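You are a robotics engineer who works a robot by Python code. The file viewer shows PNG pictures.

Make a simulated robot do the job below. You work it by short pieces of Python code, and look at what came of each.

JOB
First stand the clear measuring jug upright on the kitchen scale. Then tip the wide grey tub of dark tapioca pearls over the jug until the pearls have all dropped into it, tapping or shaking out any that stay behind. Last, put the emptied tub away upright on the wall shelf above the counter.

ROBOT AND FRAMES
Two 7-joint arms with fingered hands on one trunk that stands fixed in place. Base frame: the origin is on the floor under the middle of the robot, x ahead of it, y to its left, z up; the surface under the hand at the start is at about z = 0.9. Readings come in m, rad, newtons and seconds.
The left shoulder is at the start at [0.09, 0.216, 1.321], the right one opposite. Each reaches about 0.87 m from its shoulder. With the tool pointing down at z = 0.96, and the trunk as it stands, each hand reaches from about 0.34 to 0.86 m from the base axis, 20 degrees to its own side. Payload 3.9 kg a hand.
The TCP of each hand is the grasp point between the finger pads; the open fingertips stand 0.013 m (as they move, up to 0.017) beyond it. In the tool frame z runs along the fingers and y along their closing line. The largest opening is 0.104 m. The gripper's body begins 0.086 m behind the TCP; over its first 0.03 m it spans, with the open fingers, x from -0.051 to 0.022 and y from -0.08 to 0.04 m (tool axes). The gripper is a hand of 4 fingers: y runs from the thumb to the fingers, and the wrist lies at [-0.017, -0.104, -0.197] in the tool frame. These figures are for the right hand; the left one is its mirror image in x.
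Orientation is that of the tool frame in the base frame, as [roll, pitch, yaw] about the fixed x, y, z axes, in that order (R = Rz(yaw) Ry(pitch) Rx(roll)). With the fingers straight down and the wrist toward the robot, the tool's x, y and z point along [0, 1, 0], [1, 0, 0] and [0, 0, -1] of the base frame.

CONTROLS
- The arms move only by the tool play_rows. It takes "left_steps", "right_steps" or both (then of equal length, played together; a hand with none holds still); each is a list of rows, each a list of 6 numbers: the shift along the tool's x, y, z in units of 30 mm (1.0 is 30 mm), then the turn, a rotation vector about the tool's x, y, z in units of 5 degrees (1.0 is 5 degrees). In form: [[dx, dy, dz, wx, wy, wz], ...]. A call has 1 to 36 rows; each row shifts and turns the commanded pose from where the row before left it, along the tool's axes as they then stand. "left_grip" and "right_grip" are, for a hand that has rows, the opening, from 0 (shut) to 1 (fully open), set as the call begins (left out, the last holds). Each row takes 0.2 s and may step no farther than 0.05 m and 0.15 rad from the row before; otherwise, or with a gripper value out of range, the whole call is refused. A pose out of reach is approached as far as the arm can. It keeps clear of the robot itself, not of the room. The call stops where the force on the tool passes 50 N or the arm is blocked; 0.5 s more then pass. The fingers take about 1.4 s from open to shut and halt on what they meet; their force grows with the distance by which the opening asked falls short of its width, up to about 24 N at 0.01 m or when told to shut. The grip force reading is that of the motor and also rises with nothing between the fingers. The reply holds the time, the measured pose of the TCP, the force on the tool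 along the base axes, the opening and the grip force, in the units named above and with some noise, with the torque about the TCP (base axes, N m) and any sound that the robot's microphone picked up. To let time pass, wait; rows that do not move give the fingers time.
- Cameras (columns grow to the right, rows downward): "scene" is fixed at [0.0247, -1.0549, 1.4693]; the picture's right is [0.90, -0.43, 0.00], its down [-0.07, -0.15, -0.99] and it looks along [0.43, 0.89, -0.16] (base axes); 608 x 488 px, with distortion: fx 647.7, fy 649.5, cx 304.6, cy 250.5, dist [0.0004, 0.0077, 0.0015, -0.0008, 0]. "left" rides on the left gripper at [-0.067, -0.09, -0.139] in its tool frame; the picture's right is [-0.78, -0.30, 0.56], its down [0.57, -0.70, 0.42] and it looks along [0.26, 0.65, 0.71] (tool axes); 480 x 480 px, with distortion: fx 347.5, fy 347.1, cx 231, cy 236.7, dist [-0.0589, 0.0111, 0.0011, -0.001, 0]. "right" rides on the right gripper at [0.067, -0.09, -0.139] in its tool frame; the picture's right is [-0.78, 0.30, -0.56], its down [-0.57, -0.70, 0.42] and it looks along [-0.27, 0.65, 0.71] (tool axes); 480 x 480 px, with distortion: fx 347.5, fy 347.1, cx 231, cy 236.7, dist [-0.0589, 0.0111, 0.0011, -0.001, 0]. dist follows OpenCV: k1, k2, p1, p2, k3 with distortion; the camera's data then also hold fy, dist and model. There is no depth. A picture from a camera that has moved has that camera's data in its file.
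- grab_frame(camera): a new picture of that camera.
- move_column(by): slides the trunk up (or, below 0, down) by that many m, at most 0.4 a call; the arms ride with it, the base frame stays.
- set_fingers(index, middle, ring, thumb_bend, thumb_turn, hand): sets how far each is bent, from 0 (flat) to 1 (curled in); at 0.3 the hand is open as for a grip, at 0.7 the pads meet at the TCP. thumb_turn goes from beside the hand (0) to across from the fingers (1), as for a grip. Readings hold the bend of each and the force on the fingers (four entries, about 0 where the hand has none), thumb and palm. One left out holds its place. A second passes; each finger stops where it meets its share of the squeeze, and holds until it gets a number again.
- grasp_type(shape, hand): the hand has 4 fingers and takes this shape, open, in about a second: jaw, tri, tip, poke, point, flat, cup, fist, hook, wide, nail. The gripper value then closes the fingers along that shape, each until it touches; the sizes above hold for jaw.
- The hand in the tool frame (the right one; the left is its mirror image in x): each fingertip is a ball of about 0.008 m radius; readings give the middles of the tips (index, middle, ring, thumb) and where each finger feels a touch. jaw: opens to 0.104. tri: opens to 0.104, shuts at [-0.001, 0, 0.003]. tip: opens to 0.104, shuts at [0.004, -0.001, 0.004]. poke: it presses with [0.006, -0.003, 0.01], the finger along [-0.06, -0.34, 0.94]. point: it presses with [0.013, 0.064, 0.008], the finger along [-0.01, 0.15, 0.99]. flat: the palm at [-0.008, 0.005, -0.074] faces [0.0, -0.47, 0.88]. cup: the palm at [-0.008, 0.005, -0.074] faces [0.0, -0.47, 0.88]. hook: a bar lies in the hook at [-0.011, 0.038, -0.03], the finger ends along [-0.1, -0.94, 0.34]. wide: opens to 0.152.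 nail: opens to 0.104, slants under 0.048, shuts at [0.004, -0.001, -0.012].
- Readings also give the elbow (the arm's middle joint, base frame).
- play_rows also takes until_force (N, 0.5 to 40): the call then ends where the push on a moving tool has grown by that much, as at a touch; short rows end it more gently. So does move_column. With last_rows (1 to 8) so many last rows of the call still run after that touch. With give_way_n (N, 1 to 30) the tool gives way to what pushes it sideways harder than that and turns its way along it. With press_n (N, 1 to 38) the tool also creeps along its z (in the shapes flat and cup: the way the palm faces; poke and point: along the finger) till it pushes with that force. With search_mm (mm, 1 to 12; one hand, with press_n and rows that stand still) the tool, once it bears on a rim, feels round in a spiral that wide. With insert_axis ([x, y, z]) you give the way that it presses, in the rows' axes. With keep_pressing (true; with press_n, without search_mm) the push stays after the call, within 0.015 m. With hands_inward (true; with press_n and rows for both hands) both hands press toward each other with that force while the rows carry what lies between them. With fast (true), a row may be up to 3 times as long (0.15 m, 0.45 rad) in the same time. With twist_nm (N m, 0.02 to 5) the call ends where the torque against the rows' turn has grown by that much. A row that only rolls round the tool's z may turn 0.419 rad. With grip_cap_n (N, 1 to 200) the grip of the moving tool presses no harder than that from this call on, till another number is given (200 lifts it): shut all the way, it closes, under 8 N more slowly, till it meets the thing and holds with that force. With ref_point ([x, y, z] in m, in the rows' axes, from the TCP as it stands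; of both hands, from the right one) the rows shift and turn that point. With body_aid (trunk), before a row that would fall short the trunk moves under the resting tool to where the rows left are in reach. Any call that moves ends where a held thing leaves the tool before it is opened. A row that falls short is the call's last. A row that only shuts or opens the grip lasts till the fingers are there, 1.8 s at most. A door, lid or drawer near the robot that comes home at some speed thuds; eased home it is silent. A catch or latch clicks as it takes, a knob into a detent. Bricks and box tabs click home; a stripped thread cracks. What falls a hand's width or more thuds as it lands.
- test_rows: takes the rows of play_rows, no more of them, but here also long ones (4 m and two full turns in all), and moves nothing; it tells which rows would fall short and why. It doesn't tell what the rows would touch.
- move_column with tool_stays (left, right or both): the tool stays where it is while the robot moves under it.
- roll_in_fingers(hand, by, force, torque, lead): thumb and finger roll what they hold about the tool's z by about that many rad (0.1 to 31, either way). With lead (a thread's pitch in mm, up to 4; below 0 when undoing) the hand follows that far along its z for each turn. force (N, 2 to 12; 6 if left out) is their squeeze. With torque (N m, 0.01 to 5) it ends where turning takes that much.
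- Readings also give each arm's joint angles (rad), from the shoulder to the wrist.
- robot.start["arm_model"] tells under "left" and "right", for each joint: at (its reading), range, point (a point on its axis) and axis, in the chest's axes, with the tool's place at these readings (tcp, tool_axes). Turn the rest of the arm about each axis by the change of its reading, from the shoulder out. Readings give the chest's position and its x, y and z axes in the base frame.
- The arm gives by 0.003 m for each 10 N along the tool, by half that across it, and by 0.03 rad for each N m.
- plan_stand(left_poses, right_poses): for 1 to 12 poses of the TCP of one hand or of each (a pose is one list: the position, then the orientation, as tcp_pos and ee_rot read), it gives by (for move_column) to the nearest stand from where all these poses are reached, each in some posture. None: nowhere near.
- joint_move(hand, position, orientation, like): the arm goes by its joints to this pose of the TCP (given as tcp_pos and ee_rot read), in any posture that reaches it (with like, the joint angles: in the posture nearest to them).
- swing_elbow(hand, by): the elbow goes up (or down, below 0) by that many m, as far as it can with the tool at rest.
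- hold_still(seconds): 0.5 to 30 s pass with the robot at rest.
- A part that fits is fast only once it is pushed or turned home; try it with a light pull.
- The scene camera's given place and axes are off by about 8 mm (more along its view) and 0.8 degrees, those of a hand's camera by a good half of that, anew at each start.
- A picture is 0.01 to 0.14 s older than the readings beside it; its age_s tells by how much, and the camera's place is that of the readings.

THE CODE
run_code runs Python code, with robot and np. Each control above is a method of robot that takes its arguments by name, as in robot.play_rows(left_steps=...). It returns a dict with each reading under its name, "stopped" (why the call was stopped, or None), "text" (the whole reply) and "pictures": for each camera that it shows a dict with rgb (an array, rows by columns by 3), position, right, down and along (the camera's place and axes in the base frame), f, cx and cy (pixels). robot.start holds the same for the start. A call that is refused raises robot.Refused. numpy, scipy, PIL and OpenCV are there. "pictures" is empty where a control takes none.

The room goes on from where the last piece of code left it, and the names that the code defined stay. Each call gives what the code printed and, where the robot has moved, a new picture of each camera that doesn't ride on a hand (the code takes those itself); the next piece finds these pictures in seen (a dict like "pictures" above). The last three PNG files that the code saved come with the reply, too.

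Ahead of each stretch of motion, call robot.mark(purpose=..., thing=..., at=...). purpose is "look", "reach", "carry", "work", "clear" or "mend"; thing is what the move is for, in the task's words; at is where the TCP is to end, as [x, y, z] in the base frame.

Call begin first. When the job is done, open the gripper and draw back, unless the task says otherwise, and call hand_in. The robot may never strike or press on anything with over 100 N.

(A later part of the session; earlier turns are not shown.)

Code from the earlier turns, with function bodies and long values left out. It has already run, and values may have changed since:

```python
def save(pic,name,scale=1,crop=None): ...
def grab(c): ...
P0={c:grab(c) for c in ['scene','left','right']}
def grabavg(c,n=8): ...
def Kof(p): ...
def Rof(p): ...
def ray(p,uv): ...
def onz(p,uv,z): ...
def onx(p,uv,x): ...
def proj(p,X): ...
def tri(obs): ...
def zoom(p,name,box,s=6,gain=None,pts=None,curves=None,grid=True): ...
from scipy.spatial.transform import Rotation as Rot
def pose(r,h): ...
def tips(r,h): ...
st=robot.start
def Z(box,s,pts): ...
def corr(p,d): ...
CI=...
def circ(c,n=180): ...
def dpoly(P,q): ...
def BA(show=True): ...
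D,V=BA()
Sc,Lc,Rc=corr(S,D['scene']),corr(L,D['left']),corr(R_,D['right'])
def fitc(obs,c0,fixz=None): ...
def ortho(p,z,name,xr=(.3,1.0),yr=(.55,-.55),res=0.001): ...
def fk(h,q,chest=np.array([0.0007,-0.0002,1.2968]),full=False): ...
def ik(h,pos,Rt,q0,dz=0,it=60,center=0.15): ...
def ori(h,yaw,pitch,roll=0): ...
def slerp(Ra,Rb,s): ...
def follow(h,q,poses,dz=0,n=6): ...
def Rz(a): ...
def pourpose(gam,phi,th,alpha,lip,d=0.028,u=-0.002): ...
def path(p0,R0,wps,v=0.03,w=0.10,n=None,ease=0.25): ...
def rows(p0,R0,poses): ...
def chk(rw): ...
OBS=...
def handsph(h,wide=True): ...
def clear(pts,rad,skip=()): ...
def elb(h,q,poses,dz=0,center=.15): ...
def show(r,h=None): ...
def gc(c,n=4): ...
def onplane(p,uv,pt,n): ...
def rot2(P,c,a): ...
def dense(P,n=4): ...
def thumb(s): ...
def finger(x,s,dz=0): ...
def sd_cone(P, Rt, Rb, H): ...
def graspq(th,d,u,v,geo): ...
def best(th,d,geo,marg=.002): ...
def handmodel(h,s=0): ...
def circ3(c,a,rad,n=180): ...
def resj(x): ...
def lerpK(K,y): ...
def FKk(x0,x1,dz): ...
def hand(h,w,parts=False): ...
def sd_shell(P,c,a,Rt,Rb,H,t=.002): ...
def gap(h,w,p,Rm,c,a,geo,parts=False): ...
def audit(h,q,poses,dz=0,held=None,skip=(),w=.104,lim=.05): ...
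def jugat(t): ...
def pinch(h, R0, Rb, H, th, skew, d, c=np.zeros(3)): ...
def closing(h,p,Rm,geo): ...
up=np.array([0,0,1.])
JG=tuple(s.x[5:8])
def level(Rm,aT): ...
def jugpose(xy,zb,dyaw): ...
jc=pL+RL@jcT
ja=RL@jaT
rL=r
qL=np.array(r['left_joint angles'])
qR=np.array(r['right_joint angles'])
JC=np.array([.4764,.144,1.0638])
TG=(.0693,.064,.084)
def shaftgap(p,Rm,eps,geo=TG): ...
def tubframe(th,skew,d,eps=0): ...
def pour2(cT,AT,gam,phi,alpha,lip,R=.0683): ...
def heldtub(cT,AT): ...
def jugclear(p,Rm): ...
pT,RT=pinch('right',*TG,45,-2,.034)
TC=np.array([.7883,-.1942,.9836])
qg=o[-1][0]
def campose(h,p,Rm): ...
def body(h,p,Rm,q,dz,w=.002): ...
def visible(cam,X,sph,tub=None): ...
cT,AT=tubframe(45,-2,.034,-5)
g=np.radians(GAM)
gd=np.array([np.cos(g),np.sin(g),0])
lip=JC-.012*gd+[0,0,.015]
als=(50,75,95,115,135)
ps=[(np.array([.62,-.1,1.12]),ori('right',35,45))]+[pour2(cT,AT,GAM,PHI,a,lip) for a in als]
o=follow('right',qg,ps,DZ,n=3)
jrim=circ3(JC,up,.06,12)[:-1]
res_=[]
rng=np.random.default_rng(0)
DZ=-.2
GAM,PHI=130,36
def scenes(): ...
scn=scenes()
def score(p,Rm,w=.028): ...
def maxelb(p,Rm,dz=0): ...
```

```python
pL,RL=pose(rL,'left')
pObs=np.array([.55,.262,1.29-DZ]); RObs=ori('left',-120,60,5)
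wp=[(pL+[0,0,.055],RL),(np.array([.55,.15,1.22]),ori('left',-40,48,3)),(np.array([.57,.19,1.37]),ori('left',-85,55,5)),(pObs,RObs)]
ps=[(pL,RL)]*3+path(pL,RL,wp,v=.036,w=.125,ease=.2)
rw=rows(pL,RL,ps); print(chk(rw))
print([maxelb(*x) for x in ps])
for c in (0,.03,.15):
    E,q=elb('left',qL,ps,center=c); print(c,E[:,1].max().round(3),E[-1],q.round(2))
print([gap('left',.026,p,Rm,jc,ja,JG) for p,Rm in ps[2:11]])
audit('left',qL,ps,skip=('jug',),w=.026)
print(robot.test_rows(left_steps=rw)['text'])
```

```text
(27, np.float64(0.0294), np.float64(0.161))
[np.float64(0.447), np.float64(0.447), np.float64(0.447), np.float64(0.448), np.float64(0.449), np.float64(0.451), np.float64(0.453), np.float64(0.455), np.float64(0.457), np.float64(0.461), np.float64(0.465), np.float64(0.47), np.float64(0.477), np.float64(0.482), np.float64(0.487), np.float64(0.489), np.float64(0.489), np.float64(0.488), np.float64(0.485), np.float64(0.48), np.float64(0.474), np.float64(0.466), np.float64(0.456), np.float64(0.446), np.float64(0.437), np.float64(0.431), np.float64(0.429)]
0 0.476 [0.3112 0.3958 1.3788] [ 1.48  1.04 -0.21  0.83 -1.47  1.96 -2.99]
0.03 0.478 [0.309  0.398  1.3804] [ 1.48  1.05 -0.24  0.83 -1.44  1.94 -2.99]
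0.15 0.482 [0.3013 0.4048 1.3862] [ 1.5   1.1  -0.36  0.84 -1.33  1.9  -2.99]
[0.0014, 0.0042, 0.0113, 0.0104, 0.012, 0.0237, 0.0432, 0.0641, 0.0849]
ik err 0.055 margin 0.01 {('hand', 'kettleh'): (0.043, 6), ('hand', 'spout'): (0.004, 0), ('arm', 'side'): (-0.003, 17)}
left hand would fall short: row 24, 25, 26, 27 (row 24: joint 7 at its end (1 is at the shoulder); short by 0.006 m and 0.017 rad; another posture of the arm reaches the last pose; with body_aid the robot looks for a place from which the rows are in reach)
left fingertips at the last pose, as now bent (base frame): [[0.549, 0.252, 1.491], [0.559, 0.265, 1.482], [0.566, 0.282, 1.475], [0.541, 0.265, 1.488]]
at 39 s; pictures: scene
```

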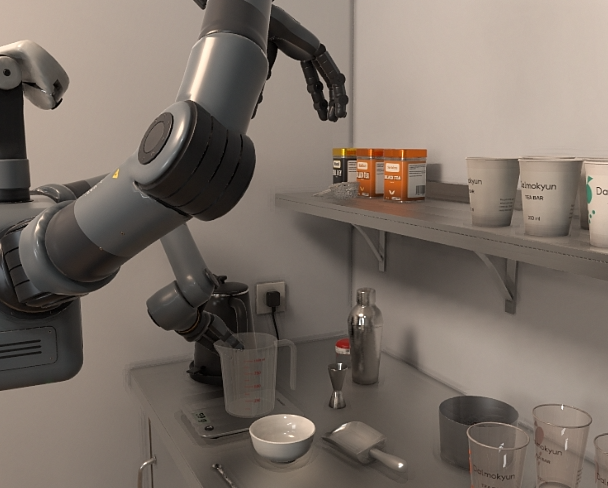

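```python
res_=[]; rng=np.random.default_rng(1); q0=np.array(st['left_joint angles'])
for it in range(3500):
    yaw=rng.uniform(-115,-50); pit=rng.uniform(35,85); rol=rng.uniform(-45,30); Rm=ori('left',yaw,pit,rol)
    p=np.array([rng.uniform(.45,.63),rng.uniform(.15,.36),rng.uniform(1.2,1.4)])
    wr=p+Rm@[.017,-.104,-.197]
    if wr[1]>.43 or maxelb(p,Rm,DZ)>.455: continue
    cam=campose('left',p,Rm); hs=np.vstack([hand('left',.03)[::2],handsph('left')[-5:-1]]); own=np.c_[p+hs[:,:3]@Rm.T,hs[:,3]]
    if visible(cam,jrim,own).mean()<.99: continue
    sc_=[];dmin=9
    for sp_,c,a,botp,wall,_,_ in scn:
        al_=np.vstack([own,sp_]); sc_.append((visible(cam,botp,al_,(c,a)).mean(),visible(cam,wall,al_,(c,a)).mean(),visible(cam,jrim,al_).mean()))
        dmin=min(dmin,(np.linalg.norm(own[:,None,:3]-sp_[None,:,:3],axis=2)-own[:,None,3]-sp_[None,:,3]).min(),(np.linalg.norm(own[:,:3]-c,axis=1)-own[:,3]-.1).min())
    if dmin<.06 or min(clear(own[:,:3],own[:,3]).values())<.05: continue
    q,e,m,P=ik('left',p,Rm,q0,DZ,it=40,center=.03)
    if e>.001 or m<.1: continue
    res_.append((np.array(sc_)[:4].sum(),yaw,pit,rol,p,wr,cam['position'],np.array(sc_),dmin,q))
res_.sort(key=lambda t:-t[0]); print(len(res_))
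for t in res_[:8]: print(round(t[0],2),np.round(t[1:4]),t[4].round(2),'wrist',t[5].round(2),'cam',t[6].round(2),t[7].round(1).tolist(),round(t[8],2),t[9].round(1))
```

```text
13
5.42 [-97.  58.  -8.] [0.49 0.29 1.36] wrist [0.4  0.41 1.53] cam [0.42 0.31 1.52] [[0.7, 1.0, 1.0], [0.1, 0.9, 1.0], [0.0, 0.0, 0.5], [0.0, 0.0, 0.2], [0.0, 0.0, 0.6]] 0.1 [ 1.7  1.4 -0.6  1.1 -1.3  1.9 -2.6]
5.33 [-99.  58.  -6.] [0.52 0.27 1.36] wrist [0.43 0.4  1.52] cam [0.44 0.3  1.51] [[0.7, 1.0, 1.0], [0.1, 0.8, 1.0], [0.0, 0.0, 0.4], [0.0, 0.0, 0.3], [0.0, 0.0, 0.7]] 0.09 [ 1.7  1.3 -0.6  1.  -1.3  1.8 -2.7]
5.29 [-100.   65.   -5.] [0.53 0.3  1.34] wrist [0.44 0.4  1.52] cam [0.45 0.3  1.5 ] [[0.5, 1.0, 1.0], [0.1, 0.9, 1.0], [0.0, 0.0, 0.5], [0.0, 0.0, 0.2], [0.0, 0.0, 0.8]] 0.1 [ 1.7  1.4 -0.7  1.  -1.4  1.8 -2.8]
5.25 [-94.  55. -12.] [0.5  0.27 1.36] wrist [0.41 0.39 1.52] cam [0.43 0.29 1.52] [[0.6, 1.0, 1.0], [0.0, 0.8, 1.0], [0.0, 0.0, 0.4], [0.0, 0.0, 0.4], [0.0, 0.0, 0.7]] 0.09 [ 1.7  1.4 -0.6  1.1 -1.3  1.8 -2.5]
5.21 [-110.   54.  -25.] [0.52 0.27 1.34] wrist [0.45 0.39 1.51] cam [0.47 0.29 1.5 ] [[0.6, 1.0, 1.0], [0.0, 0.8, 1.0], [0.0, 0.0, 0.4], [0.0, 0.0, 0.3], [0.0, 0.0, 0.8]] 0.08 [ 1.7  1.3 -0.7  1.  -1.3  1.9 -2.6]
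5.17 [-101.   65.   -5.] [0.53 0.27 1.36] wrist [0.44 0.38 1.54] cam [0.45 0.28 1.52] [[0.6, 1.0, 1.0], [0.0, 0.8, 1.0], [0.0, 0.0, 0.4], [0.0, 0.0, 0.4], [0.0, 0.0, 0.7]] 0.1 [ 1.8  1.3 -0.7  0.9 -1.4  1.9 -2.8]
5.17 [-106.   59.  -18.] [0.55 0.28 1.33] wrist [0.47 0.39 1.51] cam [0.49 0.29 1.49] [[0.5, 1.0, 1.0], [0.0, 0.8, 1.0], [0.0, 0.0, 0.4], [0.0, 0.0, 0.3], [0.0, 0.0, 0.7]] 0.09 [ 1.7  1.3 -0.7  0.9 -1.4  1.8 -2.7]
5.04 [-108.   61.  -11.] [0.54 0.25 1.32] wrist [0.47 0.37 1.49] cam [0.47 0.27 1.48] [[0.6, 1.0, 1.0], [0.0, 0.8, 1.0], [0.0, 0.0, 0.3], [0.0, 0.0, 0.3], [0.0, 0.0, 0.7]] 0.06 [ 1.7  1.3 -0.6  1.  -1.3  1.8 -2.7]
at 39 s; pictures: none, as the robot has not moved
```

```python
pObs=np.array([.525,.272,1.35-DZ]); RObs=ori('left',-100,58,-10); score(pObs+[0,0,DZ],RObs)
for wp in ([(pL+[0,0,.055],RL),(np.array([.56,.15,1.22]),ori('left',-25,50,3)),(np.array([.58,.16,1.42]),ori('left',-62,58,-4)),(pObs,RObs)],
           [(pL+[0,0,.055],RL),(np.array([.57,.14,1.22]),ori('left',-30,52,3)),(np.array([.59,.14,1.44]),ori('left',-70,60,-4)),(pObs,RObs)],):
    ps=[(pL,RL)]*3+path(pL,RL,wp,v=.04,w=.115,ease=.18)
    rw=rows(pL,RL,ps); print(chk(rw))
    print(np.array([maxelb(*x) for x in ps]))
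    for c in (0,.03,.15):
        E,q=elb('left',qL,ps,center=c); print(c,E[:,1].max().round(3),E[-1],q.round(2))
    print([gap('left',.026,p,Rm,jc,ja,JG) for p,Rm in ps[2:11]])
    audit('left',qL,ps,skip=('jug',),w=.026)
    print(robot.test_rows(left_steps=rw)['text'])
```

```text
[[0.6, 1.0, 1.0], [0.1, 0.8, 1.0], [0.0, 0.0, 0.4], [0.0, 0.0, 0.3], [0.0, 0.0, 0.8]] dist 0.087 cam [0.45 0.29 1.51] wrist [0.44 0.39 1.52] jug px [[357. 411.]]
(23, np.float64(0.0413), np.float64(0.143))
[0.447 0.447 0.447 0.448 0.45  0.452 0.452 0.447 0.442 0.439 0.444 0.45
 0.453 0.452 0.448 0.444 0.442 0.442 0.442 0.441 0.44  0.439 0.438]
0 0.44 [0.2013 0.4374 1.4738] [ 2.11  1.49 -1.4   1.06 -0.96  1.62 -2.72]
0.03 0.44 [0.2079 0.4378 1.4678] [ 2.04  1.47 -1.27  1.05 -1.01  1.65 -2.71]
0.15 0.444 [0.2159 0.4376 1.4608] [ 1.96  1.45 -1.14  1.04 -1.07  1.68 -2.69]
[0.0014, 0.0054, 0.0113, 0.0119, 0.0214, 0.0461, 0.0744, 0.1046, 0.1384]
ik err 0.000 margin 0.16 {('hand', 'kettleh'): (0.043, 5), ('hand', 'spout'): (0.004, 0), ('arm', 'side'): (0.035, 19)}
every row is in reach
left fingertips at the last pose, as now bent (base frame): [[0.529, 0.265, 1.55], [0.529, 0.28, 1.541], [0.525, 0.298, 1.534], [0.515, 0.271, 1.549]]
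(24, np.float64(0.0429), np.float64(0.146))
[0.447 0.447 0.447 0.448 0.45  0.452 0.453 0.449 0.444 0.439 0.438 0.443
 0.448 0.448 0.445 0.438 0.43  0.424 0.424 0.429 0.434 0.437 0.438 0.438]
0 0.437 [0.2021 0.4374 1.473 ] [ 2.1   1.49 -1.38  1.06 -0.96  1.62 -2.72]
0.03 0.438 [0.2087 0.4378 1.467 ] [ 2.03  1.47 -1.26  1.05 -1.01  1.65 -2.7 ]
0.15 0.438 [0.2158 0.4376 1.4609] [ 1.96  1.45 -1.14  1.04 -1.07  1.68 -2.69]
[0.0014, 0.0053, 0.0113, 0.0114, 0.0183, 0.0378, 0.0607, 0.0843, 0.1117]
ik err 0.000 margin 0.16 {('hand', 'kettleh'): (0.043, 5), ('hand', 'spout'): (0.004, 0), ('arm', 'side'): (0.037, 23)}
every row is in reach
left fingertips at the last pose, as now bent (base frame): [[0.529, 0.265, 1.551], [0.529, 0.28, 1.541], [0.525, 0.298, 1.534], [0.515, 0.271, 1.549]]
at 39 s; pictures: scene
```

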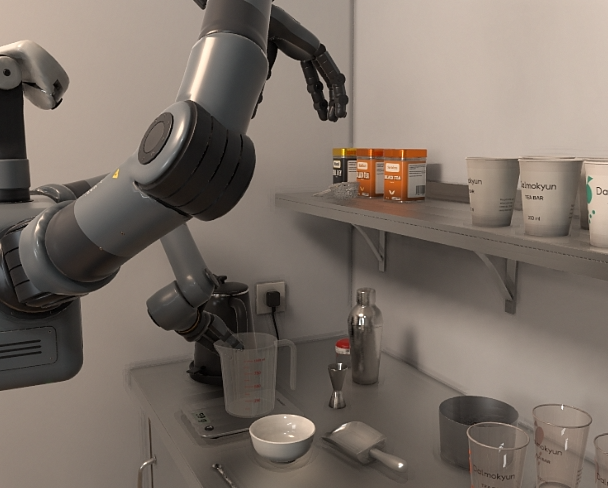

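```python
robot.mark(purpose='clear',thing='clear measuring jug',at=[float(v) for v in pObs])
r=robot.play_rows(left_steps=[[0]*6]*2,left_grip=0.27); print(r['left_width'],r['left_finger forces'],r['left_fingertips'],r['time'])
if r['left_width']>.015 and max(r['left_finger forces'])<1.0:
    pL,RL=pose(r,'left')
    wp=[(pL+[0,0,.055],RL),(np.array([.57,.14,1.22]),ori('left',-30,52,3)),(np.array([.59,.14,1.44]),ori('left',-70,60,-4)),(pObs,RObs)]
    ps=path(pL,RL,wp,v=.039,w=.112,ease=.18); rw=rows(pL,RL,ps); print(chk(rw))
    r=robot.play_rows(left_steps=rw); show(r)
L8=gc('left',6);S8=gc('scene',10)
zoom(L8,'a.png',(0,0,480,480),2.4,0.8,curves=[proj(L8,circ3(JC,up,.061))])
zoom(S8,'c.png',(160,300,340,470),6,'auto',curves=[proj(S8,circ3(JC,up,.061)),proj(S8,circ3(JC-.1435*up,up,.05))])
```

```text
0.0285 [0.0, 0.0, 0.0, 0.0, 0.0, 0.0] [[-0.0089, 0.0215, 0.004], [0.0112, 0.0205, 0.0039], [0.0303, 0.0211, 0.0], [0.0013, -0.022, 0.0027]] 40.6
(21, np.float64(0.043), np.float64(0.146))
time: 45.1
left_tcp_pos: [0.5257, 0.2715, 1.5505]
left_ee_rot: [-3.036, 0.546, 1.602]
left_ft_force: [0.4, 0.0, 0.5]
left_torque: [0.01, 0.01, 0.0]
left_width: 0.0285
left_gripper_force: 0.1
left_shape: jaw
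left_bend: [0.6, 0.6, 0.6, 0.59, 1.0]
left_finger forces: [0.0, 0.0, 0.0, 0.0, 0.0, 0.0]
left_fingertips: [[-0.0089, 0.0215, 0.004], [0.0112, 0.0205, 0.0039], [0.0303, 0.0211, 0.0], [0.0013, -0.022, 0.0027]]
left_joint angles: [2.066, 1.487, -1.33, 1.068, -0.984, 1.625, -2.71]
left_elbow: [0.2059, 0.4395, 1.4737]
right_tcp_pos: [0.4071, -0.2278, 1.5049]
right_ee_rot: [-3.141, 0.0, 1.571]
right_ft_force: [0.5, 0.4, 0.1]
right_torque: [-0.01, 0.02, -0.01]
right_width: 0.1039
right_gripper_force: 0.1
right_shape: jaw
right_bend: [0.3, 0.3, 0.3, 0.3, 0.98]
right_finger forces: [0.1, 0.0, 0.0, 0.1, 0.0, 0.0]
right_fingertips: [[0.0122, 0.0592, 0.0026], [-0.0112, 0.0599, 0.0037], [-0.0344, 0.0596, -0.0001], [-0.0002, -0.0592, 0.0008]]
right_joint angles: [1.766, 1.496, -0.613, 1.651, -1.47, 2.0, -2.508]
right_elbow: [0.2048, -0.4505, 1.4476]
left joints allow a turn about the tool's z of: [0.349, -0.873]
trunk travel left (down, up): [-0.754, 0.186]
chest position: [-0.0003, 0.0006, 1.3001]
chest axes: [[1.0, 0.0001, -0.0001], [-0.0001, 1.0, 0.0001], [0.0001, -0.0001, 1.0]]
at 45 s; pictures: scene, a.png, c.png
```

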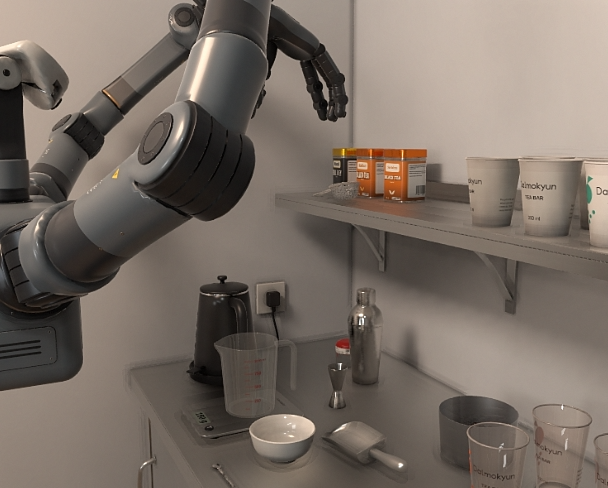

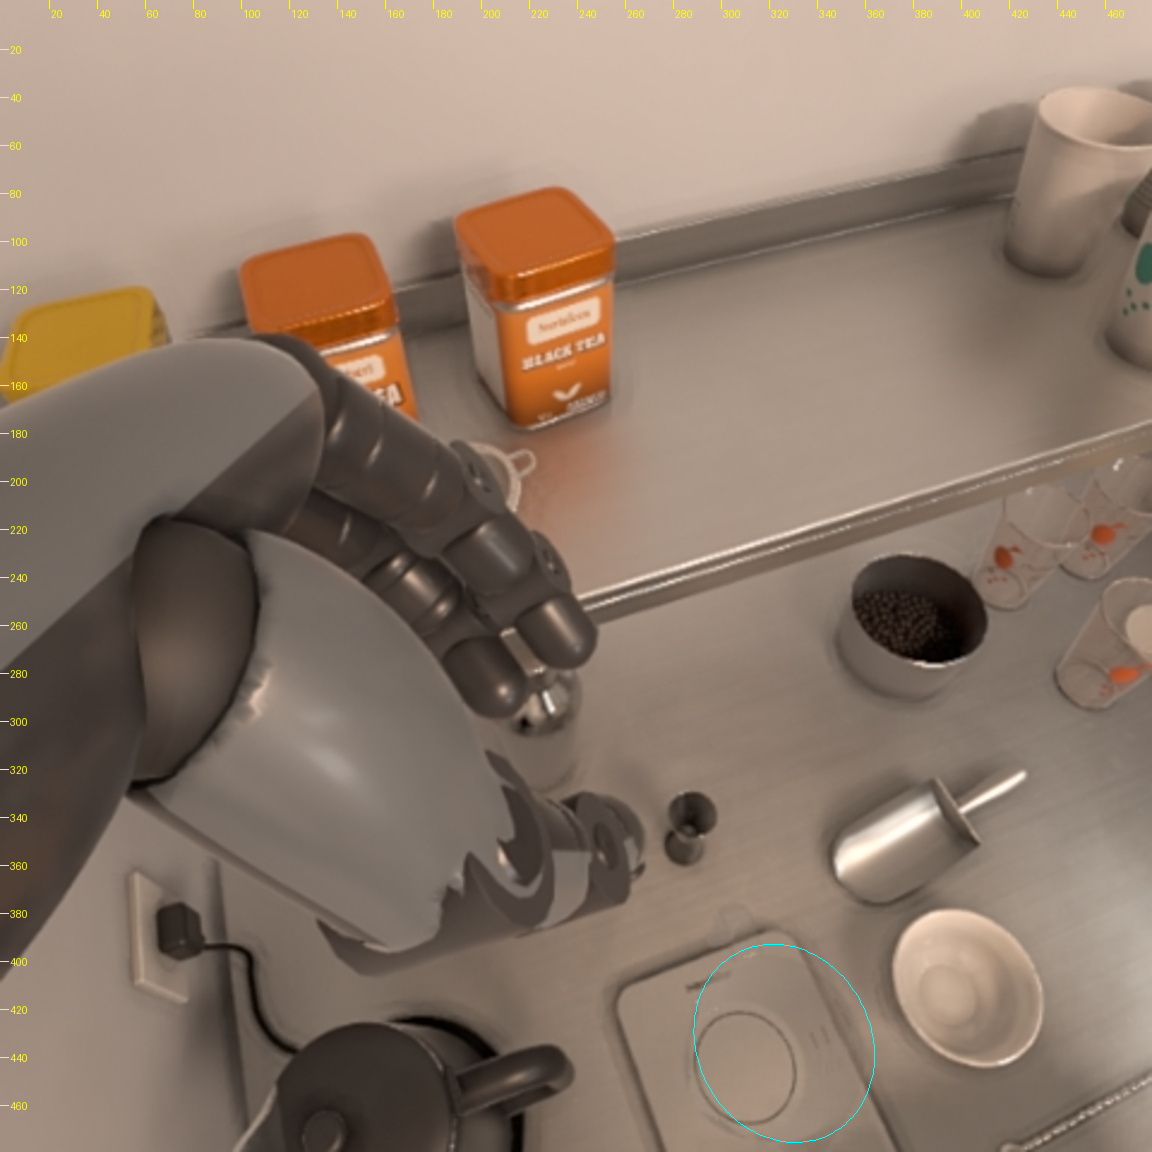

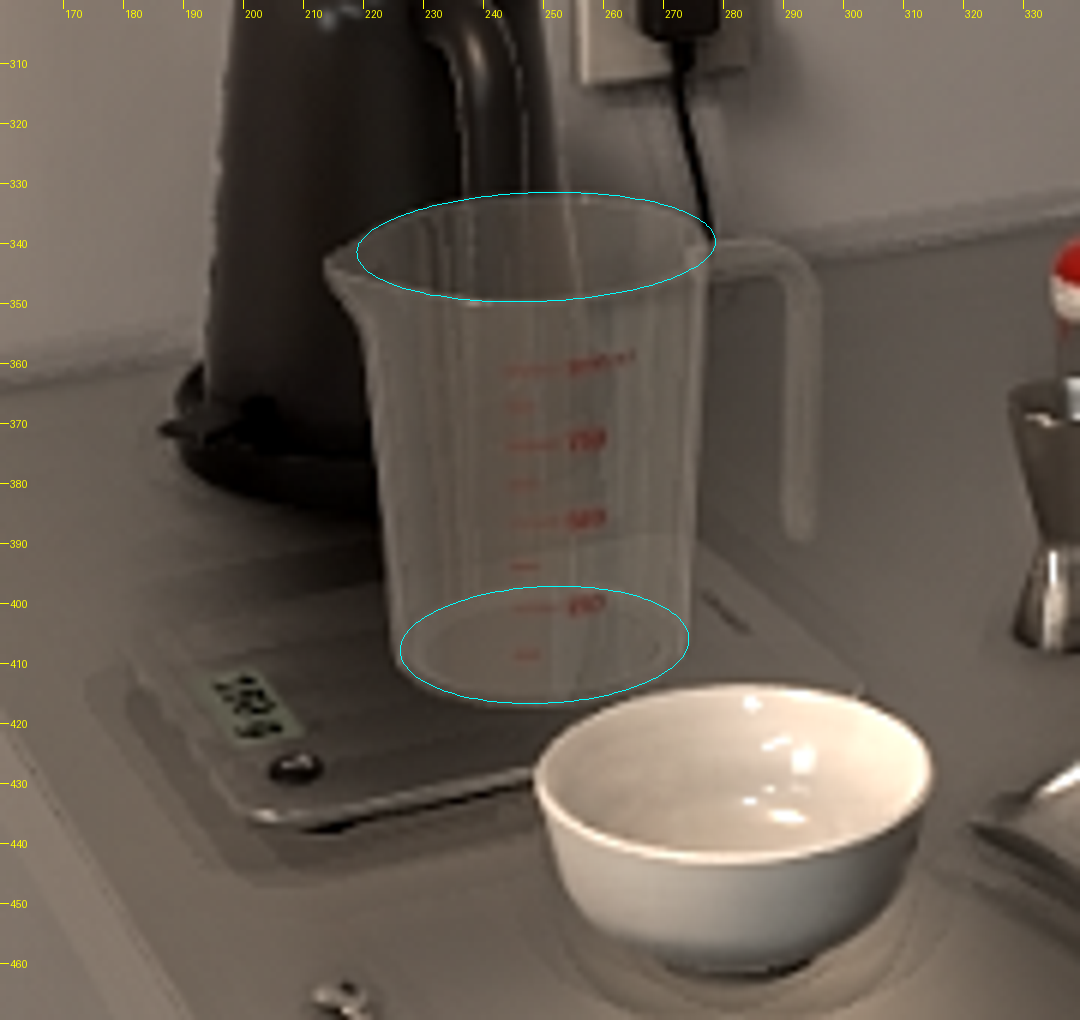

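```python
zoom(L8,'a.png',(270,370,390,480),9,'auto'); zoom(L8,'b.png',(335,215,425,300),11,0.7)
print('shelf',[onz(L8,uv,1.329).round(3) for uv in Z((0,0),2.4,[(600,598),(900,495),(1140,425),(610,402),(530,428),(1005,250),(1045,276),(1108,335),(1145,365),(620,290),(1010,198),(535,462)])])
qR=np.array(r['right_joint angles'])
pT,RT=pinch('right',*TG,45,-2,.034); YT=8
pG=TC+Rz(YT)@pT; RG=Rz(YT)@RT; print(pG)
p0,R0=pose(r,'right'); p0=p0+[0,0,DZ]
preR=pG+np.array([-.03,-.004,.075])
ps=path(p0,R0,[(np.array([.56,-.245,1.19]),ori('right',45,62)),(np.array([.69,-.26,1.09]),ori('right',14,47)),(preR,RG)],v=.04,w=.115,ease=.22)
print(chk(rows(p0,R0,ps)))
q=audit('right',qR,ps,DZ,w=.06); print(q)
E,q=elb('right',qR,ps,DZ,center=.01); print(E[::3],q)
q=audit('right',q,path(preR,RG,[(pG,RG)],v=.015),DZ,w=.032,skip=('tub',))
```

```text
shelf [array([0.692, 0.197, 1.329]), array([0.698, 0.002, 1.329]), array([ 0.695, -0.177,  1.329]), array([0.837, 0.135, 1.329]), array([0.833, 0.192, 1.329]), array([ 0.889, -0.219,  1.329]), array([ 0.849, -0.226,  1.329]), array([ 0.776, -0.222,  1.329]), array([ 0.741, -0.223,  1.329]), array([0.949, 0.083, 1.329]), array([ 0.951, -0.273,  1.329]), array([0.803, 0.198, 1.329])]
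[ 0.7952 -0.26    0.9496]
(21, np.float64(0.0348), np.float64(0.127))
ik err 0.000 margin 0.04 {('hand', 'cup1'): (0.003, 18), ('hand', 'cup2'): (0.013, 20), ('hand', 'tub'): (0.031, 20)}
[ 1.7016  1.047  -1.5401  1.3066 -2.2089  1.3003 -0.7031]
[[ 0.2036 -0.4523  1.2467]
 [ 0.1902 -0.4611  1.241 ]
 [ 0.1796 -0.4704  1.2291]
 [ 0.1865 -0.4717  1.2198]
 [ 0.2183 -0.4615  1.2095]
 [ 0.2731 -0.431   1.1917]
 [ 0.3158 -0.3932  1.1716]] [ 1.5453  1.0428 -1.2958  1.3225 -2.3392  1.3818 -0.7705]
ik err 0.000 margin 0.54 {('hand', 'cup1'): (0.006, 4), ('hand', 'cup2'): (0.011, 7), ('hand', 'counter'): (0.018, 7)}
at 45 s; pictures: a.png, b.png
```

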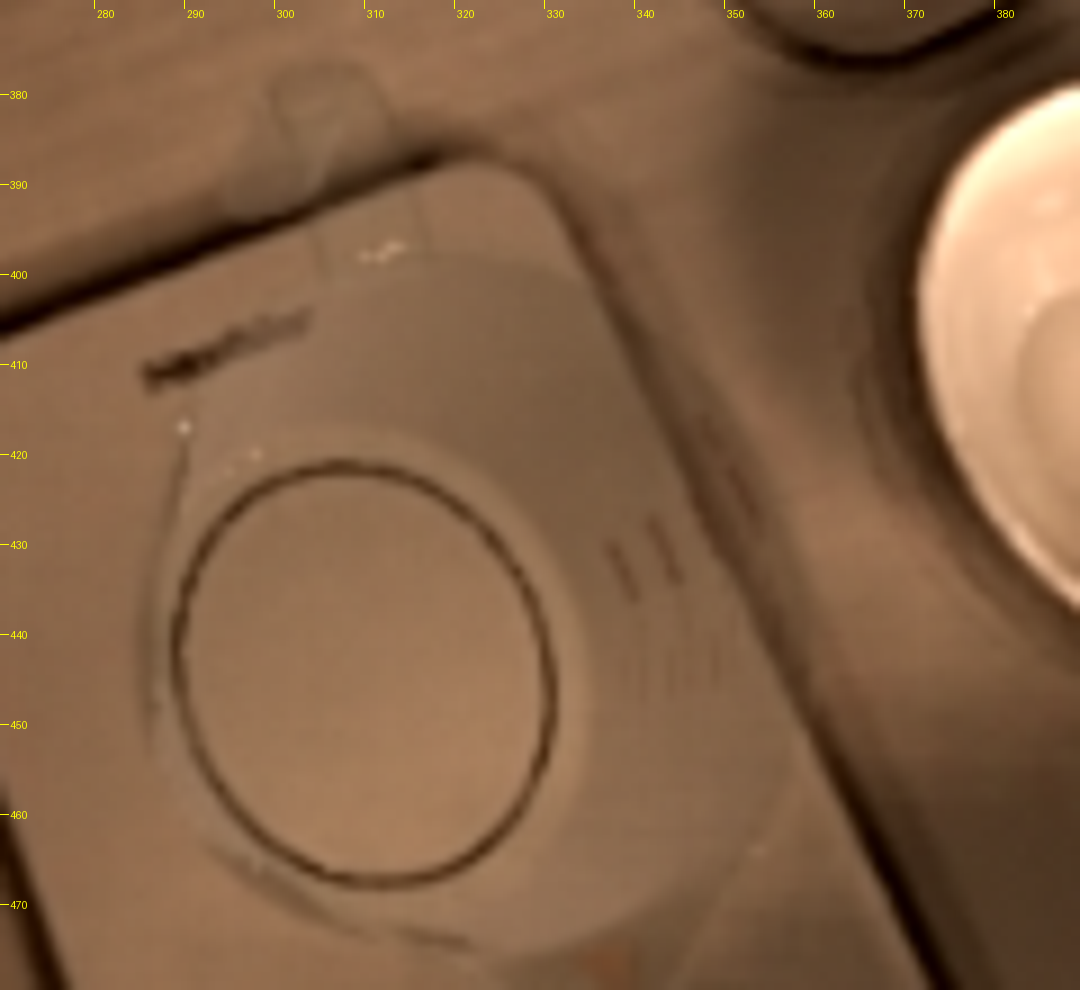

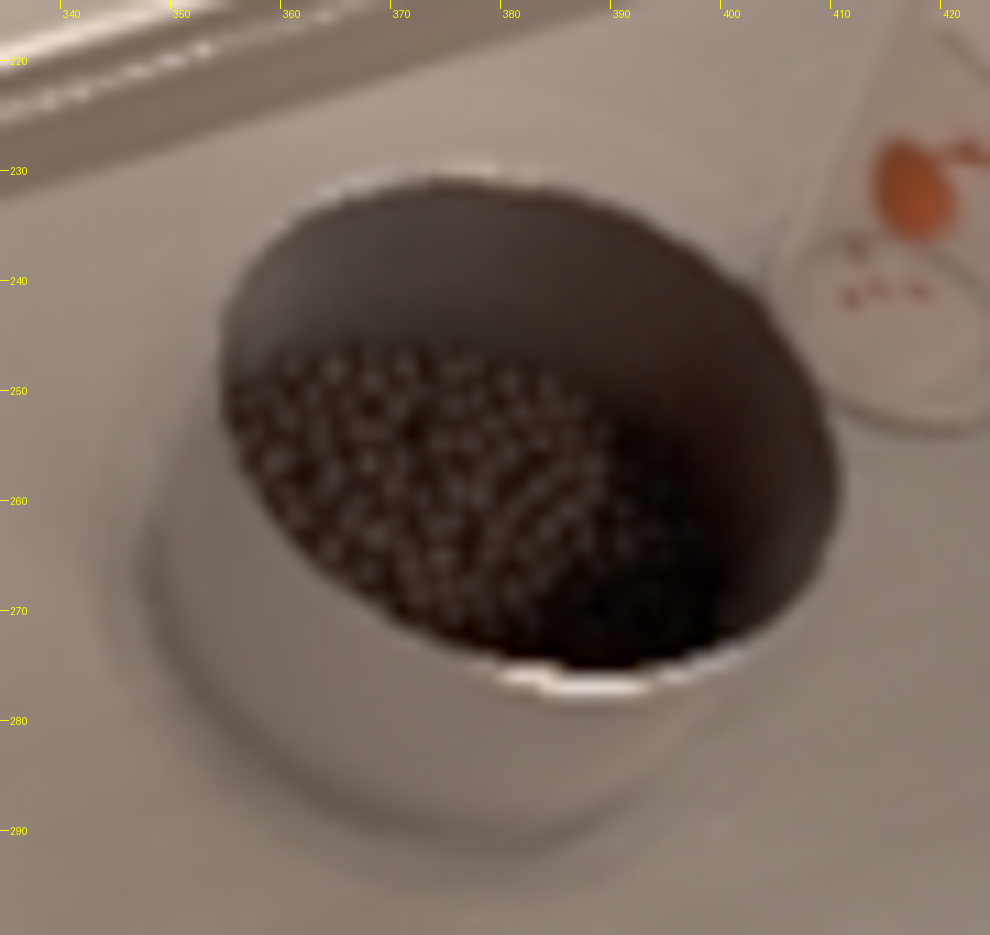

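```python
cb,e=fitc([(L8,Z((270,370),9,[(176,650),(205,545),(270,483),(345,466),(450,502),(520,585),(552,700),(530,800),(470,862),(380,883),(280,850),(210,770)]))],[.476,.144,.921,.041],.921); print('jug base',cb,e)
ct,e=fitc([(L8,Z((335,215),11,[(218,350),(250,255),(340,190),(470,168),(620,200),(740,275),(815,375),(845,490),(810,595),(720,668),(600,698),(480,672),(350,605),(255,500)])),(Rc,CI['tubrim'][1][0][1]),(Sc,CI['tubrim'][1][1][1])],[.788,-.194,.984,.069]); print('tub',ct,e)
YT=-8; pG=TC+Rz(YT)@pT; RG=Rz(YT)@RT; print(pG)
preR=pG+np.array([-.03,.006,.07])
def reachR(p0,R0): return path(p0,R0,[(np.array([.55,-.235,1.2]),ori('right',40,62)),(np.array([.675,-.243,1.09]),ori('right',0,47)),(preR,RG)],v=.04,w=.115,ease=.22)
ps=reachR(p0,R0); print(chk(rows(p0,R0,ps)))
q=audit('right',qR,ps,DZ,w=.04); print(q)
q=audit('right',q,path(preR,RG,[(pG,RG)],v=.015),DZ,w=.032,skip=('tub',))
robot.mark(purpose='reach',thing='wide grey tub of tapioca pearls',at=[float(v) for v in pG])
r=robot.move_column(by=DZ); show(r)
p0,R0=pose(r,'right'); qR=np.array(r['right_joint angles'])
ps=reachR(p0,R0)
g=np.radians(GAM); gd=np.array([np.cos(g),np.sin(g),0]); lip=JC-.012*gd+[0,0,.015]
full=[ps[7],ps[13],ps[-1],(pG,RG),(pG+[-.03,.02,.1],RG),(np.array([.62,-.08,1.13]),ori('right',35,45))]+[pour2(cT,AT,GAM,PHI,a,lip) for a in (50,75,95,115,125,135,145)]
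print(robot.test_rows(right_steps=rows(p0,R0,full))['text'])
```

```text
jug base [0.474  0.1511 0.921  0.0408] 0.23203376902359252
tub [ 0.7873 -0.1939  0.9835  0.0697] 0.6464306622553018
[ 0.7768 -0.2593  0.9496]
(23, np.float64(0.0319), np.float64(0.127))
ik err 0.000 margin 0.04 {('hand', 'cup1'): (0.025, 22), ('hand', 'cup2'): (0.045, 22), ('hand', 'tub'): (0.025, 22)}
[ 1.8236  0.883  -1.716   1.2015 -2.1006  1.508  -0.4629]
ik err 0.000 margin 0.51 {('hand', 'cup1'): (0.027, 1), ('hand', 'cup2'): (0.025, 6), ('hand', 'counter'): (0.018, 6)}
time: 48.1
left_tcp_pos: [0.5254, 0.2726, 1.3504]
left_ee_rot: [-3.035, 0.547, 1.602]
left_ft_force: [0.3, -1.0, 0.5]
left_torque: [-0.02, 0.03, -0.03]
left_width: 0.0285
left_gripper_force: 0.0
left_shape: jaw
left_bend: [0.6, 0.6, 0.6, 0.59, 1.0]
left_finger forces: [0.0, 0.0, 0.1, 0.0, 0.0, 0.0]
left_fingertips: [[-0.0089, 0.0215, 0.004], [0.0112, 0.0205, 0.0039], [0.0303, 0.0211, 0.0], [0.0013, -0.022, 0.0027]]
left_joint angles: [2.089, 1.487, -1.363, 1.066, -0.972, 1.62, -2.712]
left_elbow: [0.2026, 0.4374, 1.2747]
right_tcp_pos: [0.4062, -0.2279, 1.3053]
right_ee_rot: [-3.141, 0.0, 1.571]
right_ft_force: [0.2, -0.2, -0.4]
right_torque: [0.0, 0.01, 0.01]
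right_width: 0.1039
right_gripper_force: 0.0
right_shape: jaw
right_bend: [0.3, 0.3, 0.3, 0.3, 0.98]
right_finger forces: [0.0, 0.1, 0.0, 0.0, 0.0, 0.0]
right_fingertips: [[0.0122, 0.0592, 0.0026], [-0.0112, 0.0599, 0.0037], [-0.0344, 0.0596, -0.0001], [-0.0002, -0.0592, 0.0008]]
right_joint angles: [1.775, 1.494, -0.621, 1.649, -1.47, 2.0, -2.508]
right_elbow: [0.2053, -0.4532, 1.2499]
trunk travel left (down, up): [-0.554, 0.386]
chest position: [0.0009, 0.0004, 1.1004]
chest axes: [[1.0, 0.0, 0.0001], [0.0, 1.0, 0.0], [-0.0001, 0.0, 1.0]]
right hand would fall short: row 12, 13 (row 12: the arm would meet the robot's body; short by 0.014 m and 0.122 rad; another posture of the arm reaches the last pose; with body_aid the robot looks for a place from which the rows are in reach)
right fingertips at the last pose, as now bent (base frame): [[0.509, 0.274, 1.18], [0.502, 0.269, 1.201], [0.49, 0.266, 1.222], [0.457, 0.171, 1.148]]
at 48 s; pictures: scene
```

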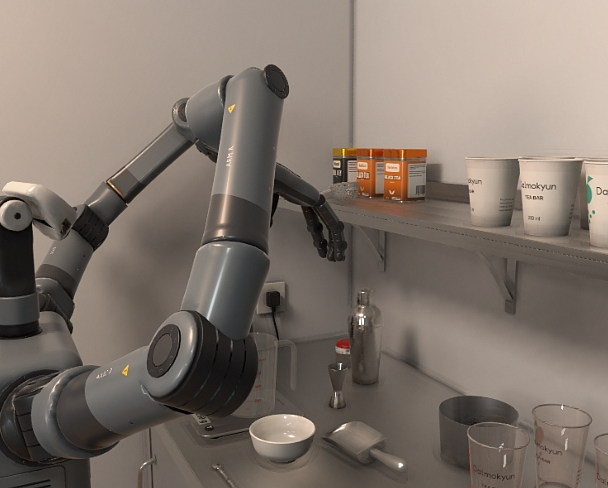

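```python
L9=gc('left',8); r9=r
rw=rows(p0,R0,ps); print(chk(rw))
r=robot.play_rows(right_steps=rw,right_grip=0.34); show(r,'right'); print(preR)
R10=gc('right',8);S10=gc('scene',8);L10=gc('left',6)
zoom(R10,'a.png',(0,0,480,480),2.4,0.7,pts=proj(R10,tips(r,'right')),curves=[proj(R10,circ3(TC,up,.0693))])
zoom(S10,'c.png',(380,300,600,488),5,0.7,pts=proj(S10,tips(r,'right')),curves=[proj(S10,circ3(TC,up,.0693))])
zoom(L10,'b.png',(240,130,480,480),3.2,0.8,pts=proj(L10,tips(r,'right')),curves=[proj(L10,circ3(TC,up,.0693)),proj(L10,circ3(JC,up,.061))])
```

```text
(23, np.float64(0.0319), np.float64(0.127))
time: 53.1
right_tcp_pos: [0.7476, -0.2533, 1.0186]
right_ee_rot: [3.136, -0.786, -0.134]
right_ft_force: [-0.2, 0.7, -0.4]
right_torque: [0.0, -0.01, 0.01]
right_width: 0.0349
right_gripper_force: 0.1
right_shape: jaw
right_bend: [0.57, 0.56, 0.56, 0.57, 1.0]
right_finger forces: [0.1, 0.0, 0.0, 0.0, 0.0, 0.0]
right_fingertips: [[0.0098, 0.0241, 0.0038], [-0.0109, 0.0256, 0.0048], [-0.0318, 0.0255, 0.0008], [-0.0003, -0.0252, 0.0028]]
right_joint angles: [1.531, 0.885, -1.236, 1.241, -2.445, 1.679, -0.593]
right_elbow: [0.3496, -0.3493, 1.1562]
right joints allow a turn about the tool's z of: [4.538, -3.316]
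trunk travel left (down, up): [-0.554, 0.386]
chest position: [0.0011, 0.0003, 1.1003]
chest axes: [[1.0, 0.0, -0.0001], [0.0, 1.0, 0.0001], [0.0001, -0.0001, 1.0]]
[ 0.7468 -0.2533  1.0196]
at 53 s; pictures: scene, a.png, c.png, b.png
```

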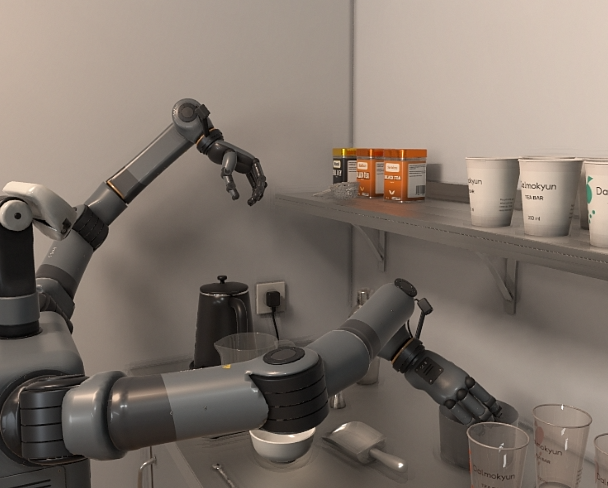

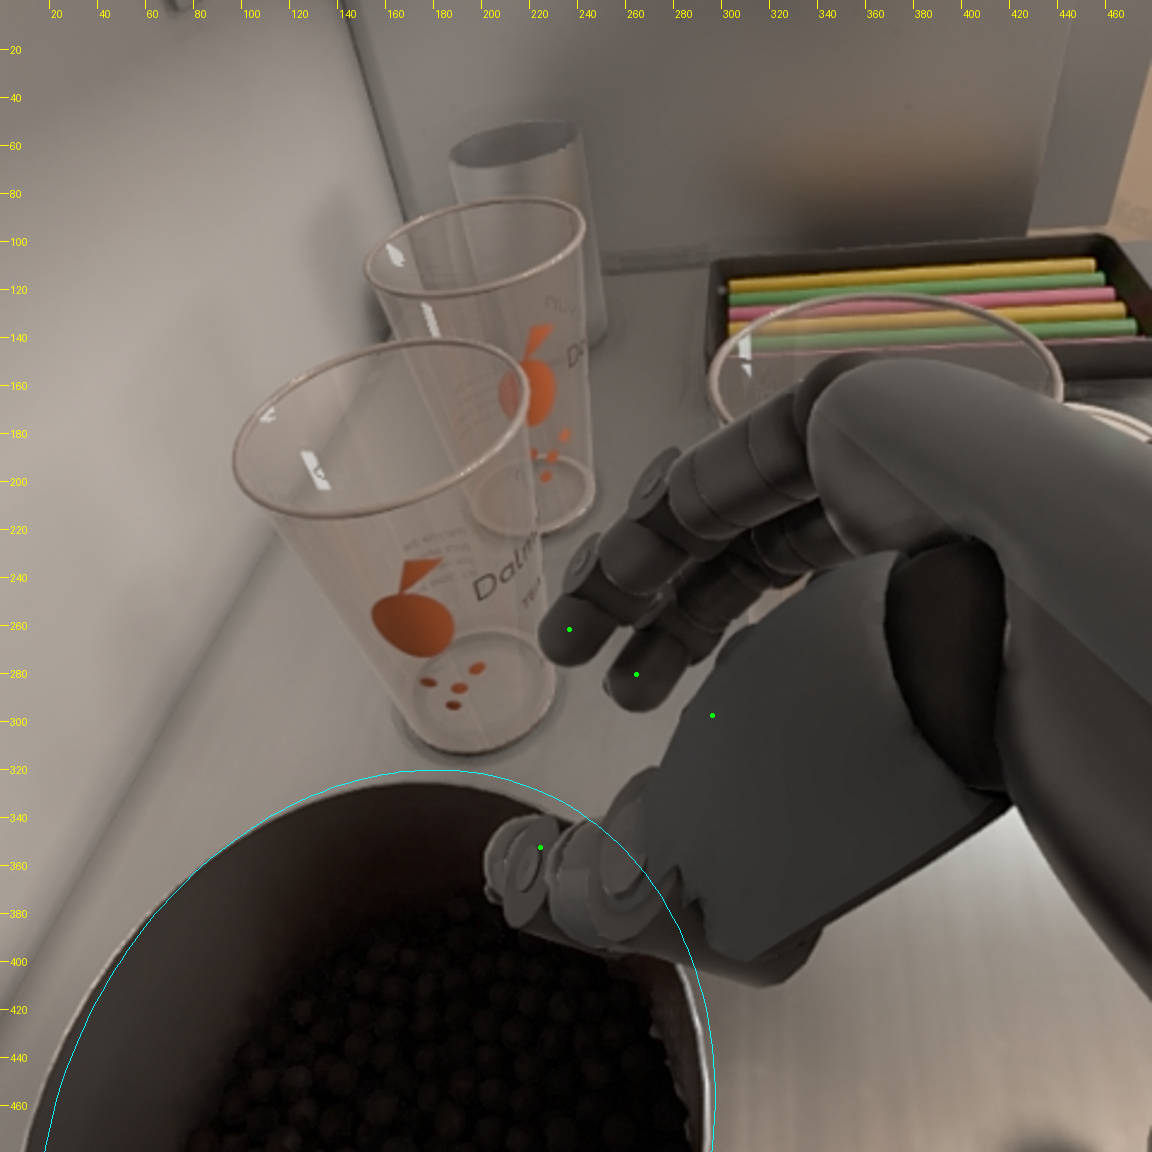

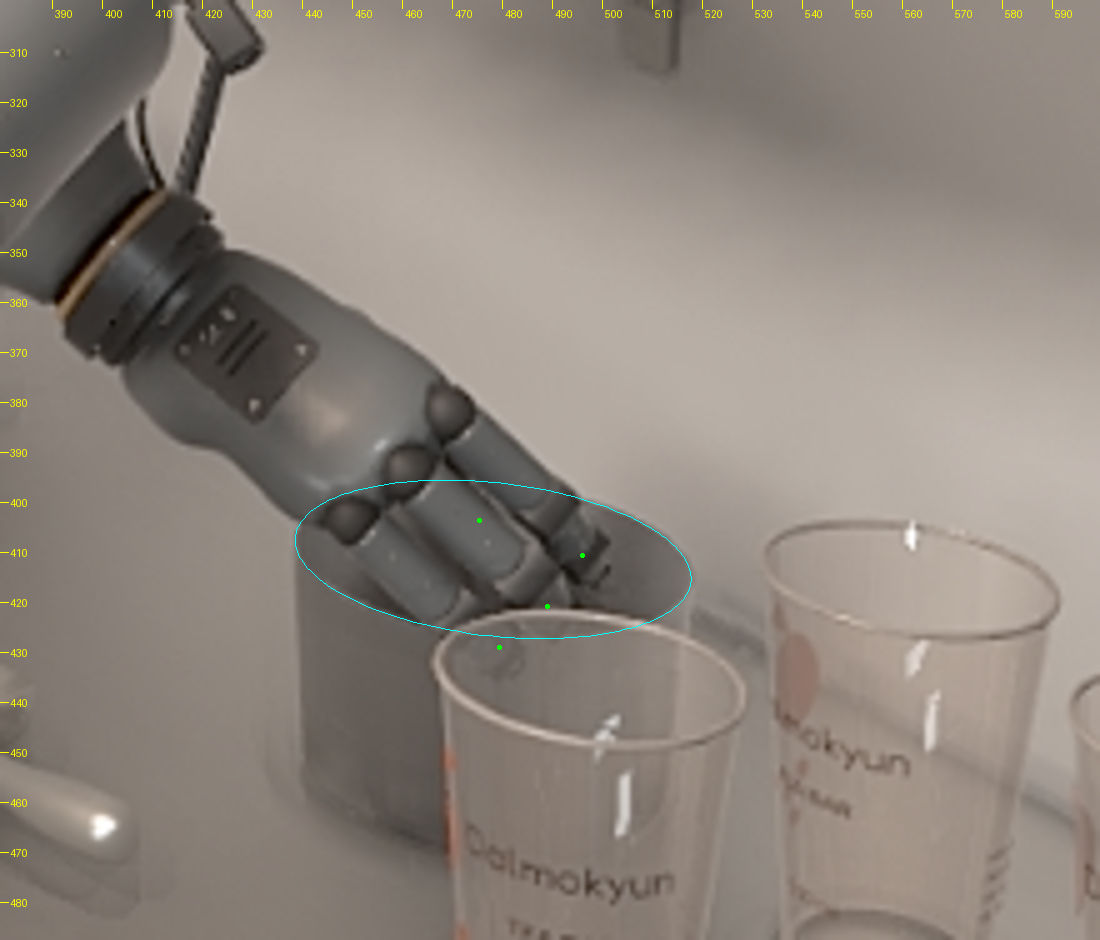

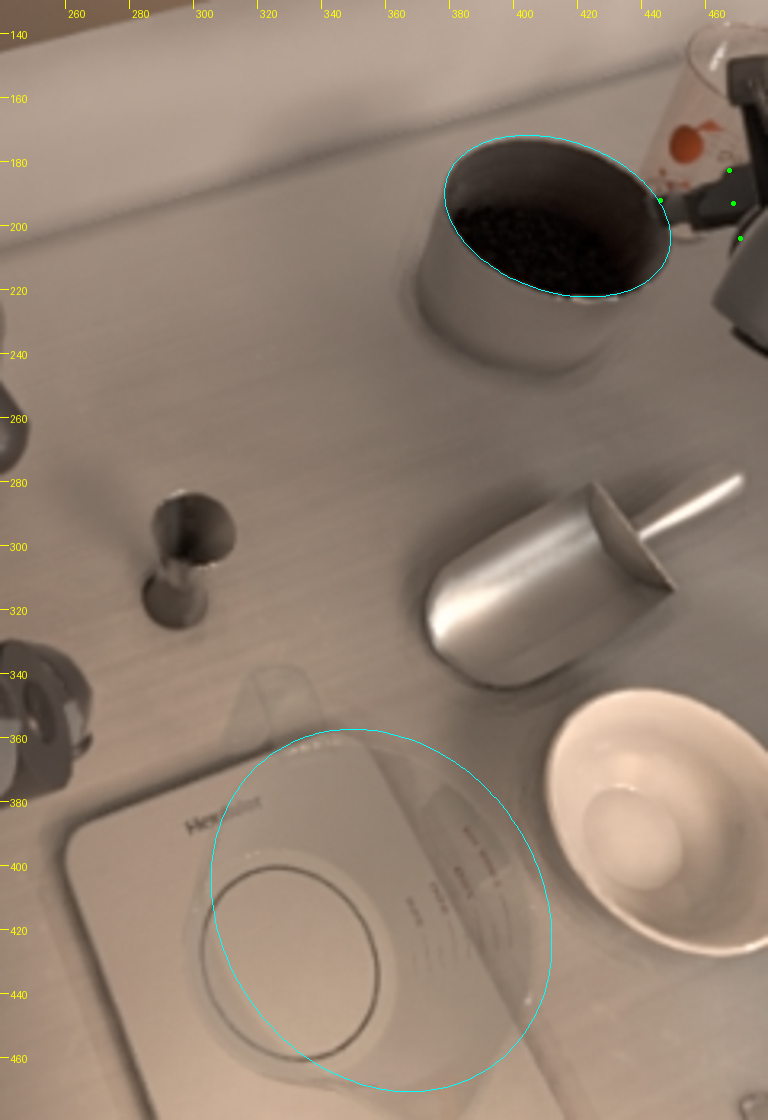

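```python
from scipy.ndimage import map_coordinates, gaussian_filter
def gray(p,s=.6): return gaussian_filter(np.asarray(p['rgb'],float).mean(2),s)
def edgepts(p,curve,half=6,sign=1,thr=3,mask=None):
    # strongest dark-inside edge along the normals of a projected closed curve
    G=gray(p); c=curve[:-1]; t=np.roll(c,-1,0)-np.roll(c,1,0); n=np.c_[t[:,1],-t[:,0]]; n/=np.linalg.norm(n,axis=1)[:,None]
    n*=np.sign(((c-c.mean(0))*n).sum(1))[:,None]; s=np.arange(-half,half+.01,.25); out=[]
    for a,b in zip(c,n):
        X=a+np.outer(s,b)
        if X.min()<1 or X[:,0].max()>G.shape[1]-2 or X[:,1].max()>G.shape[0]-2: continue
        if mask is not None and not mask(a): continue
        v=np.gradient(map_coordinates(G,[X[:,1],X[:,0]],order=3,prefilter=False),.25)*sign; i=v.argmax()
        if v[i]>thr and 0<i<len(s)-1: out.append(X[i])
    return np.array(out)
e1=edgepts(R10,proj(R10,circ3(TC,up,.068)),9,mask=lambda a:not(215<a[0] and a[1]<408))
c_in,e=fitc([(R10,e1)],[*TC,.068],TC[2]); print(c_in,e,len(e1))
e2=edgepts(L10,proj(L10,circ3(TC,up,.068)),3,mask=lambda a:a[0]<440); print(fitc([(L10,e2)],[*TC,.068],TC[2]))
e3=edgepts(Sc,proj(Sc,circ3(TC,up,.068)),2.5,mask=lambda a:a[1]<412); print(fitc([(R10,e1),(L10,e2),(Sc,e3)],[*TC,.068]))
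pR,RR=pose(r,'right'); qR=np.array(r['right_joint angles'])
TC2=np.r_[c_in[:2],TC[2]]; TG=(c_in[3]+.0017,.064,.084)
pT,RT=pinch('right',*TG,45,-2,.034); pG=TC2+Rz(YT)@pT; print(pG)
ps=path(pR,RR,[(pG+[-.004,.001,.035],RG),(pG,RG)],v=.014)
print([gap('right',.034,p,Rm,TC2,up,TG,True).tolist() for p,Rm in ps])
```

```text
[ 0.7907 -0.1898  0.9836  0.07  ] 0.14418518409569203 73
(array([ 0.7868, -0.1923,  0.9836,  0.0683]), np.float64(0.24023321928360447))
(array([ 0.7903, -0.1914,  0.9835,  0.0691]), np.float64(0.9794813120473461))
[ 0.779  -0.2563  0.9496]
[[0.0263, 0.0359, 0.0277, 0.0288, 0.0802], [0.0236, 0.0289, 0.021, 0.0232, 0.07], [0.0206, 0.0203, 0.0146, 0.0195, 0.057], [0.0189, 0.0138, 0.0132, 0.0182, 0.0454], [0.018, 0.0122, 0.014, 0.0186, 0.0356], [0.0131, 0.0136, 0.0152, 0.0194, 0.0267], [0.0066, 0.0148, 0.0162, 0.0203, 0.0198], [0.0042, 0.0151, 0.0166, 0.0207, 0.0175]]
at 53 s; pictures: none, as the robot has not moved
```

```python
TC2=np.array([.789,-.1915,.9845]); TG=(.070,.0645,.0845)
pT,RT=pinch('right',*TG,45,-2,.034); pG=TC2+Rz(YT)@pT; print(pG)
ps=path(pR,RR,[(pG+[-.004,.001,.035],RG),(pG,RG)],v=.013)
audit('right',qR,ps,DZ,w=.034,skip=('tub',))
robot.mark(purpose='reach',thing='wide grey tub of tapioca pearls',at=[float(v) for v in pG])
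r=robot.play_rows(right_steps=rows(pR,RR,ps)); show(r,'right')
R11=gc('right',8);S11=gc('scene',8);L11=gc('left',6)
zoom(R11,'a.png',(0,120,480,480),2.4,0.6,pts=proj(R11,tips(r,'right')),curves=[proj(R11,circ3(TC2,up,.0683))])
zoom(L11,'b.png',(350,130,480,270),7,0.7,pts=proj(L11,tips(r,'right')),curves=[proj(L11,circ3(TC2,up,.0683))])
```

```text
[ 0.7774 -0.2573  0.9505]
ik err 0.000 margin 0.36 {('hand', 'cup1'): (0.027, 0), ('hand', 'cup2'): (0.026, 6), ('hand', 'counter'): (0.019, 7)}
time: 54.9
right_tcp_pos: [0.7755, -0.2567, 0.9502]
right_ee_rot: [-3.139, -0.788, -0.139]
right_ft_force: [-0.5, 0.3, 0.2]
right_torque: [-0.03, 0.02, -0.02]
right_width: 0.0349
right_gripper_force: 0.1
right_shape: jaw
right_bend: [0.57, 0.56, 0.56, 0.57, 1.0]
right_finger forces: [0.1, 0.0, 0.0, 0.0, 0.1, 0.0]
right_fingertips: [[0.0098, 0.0241, 0.0038], [-0.0109, 0.0256, 0.0048], [-0.0318, 0.0255, 0.0008], [-0.0003, -0.0252, 0.0028]]
right_joint angles: [1.454, 0.77, -1.271, 1.07, -2.501, 1.546, -0.553]
right_elbow: [0.3588, -0.326, 1.1279]
right joints allow a turn about the tool's z of: [4.538, -1.396]
trunk travel left (down, up): [-0.554, 0.386]
chest position: [0.0012, 0.0005, 1.1003]
chest axes: [[1.0, 0.0, -0.0002], [0.0, 1.0, -0.0001], [0.0002, 0.0001, 1.0]]
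at 55 s; pictures: scene, a.png, b.png
```

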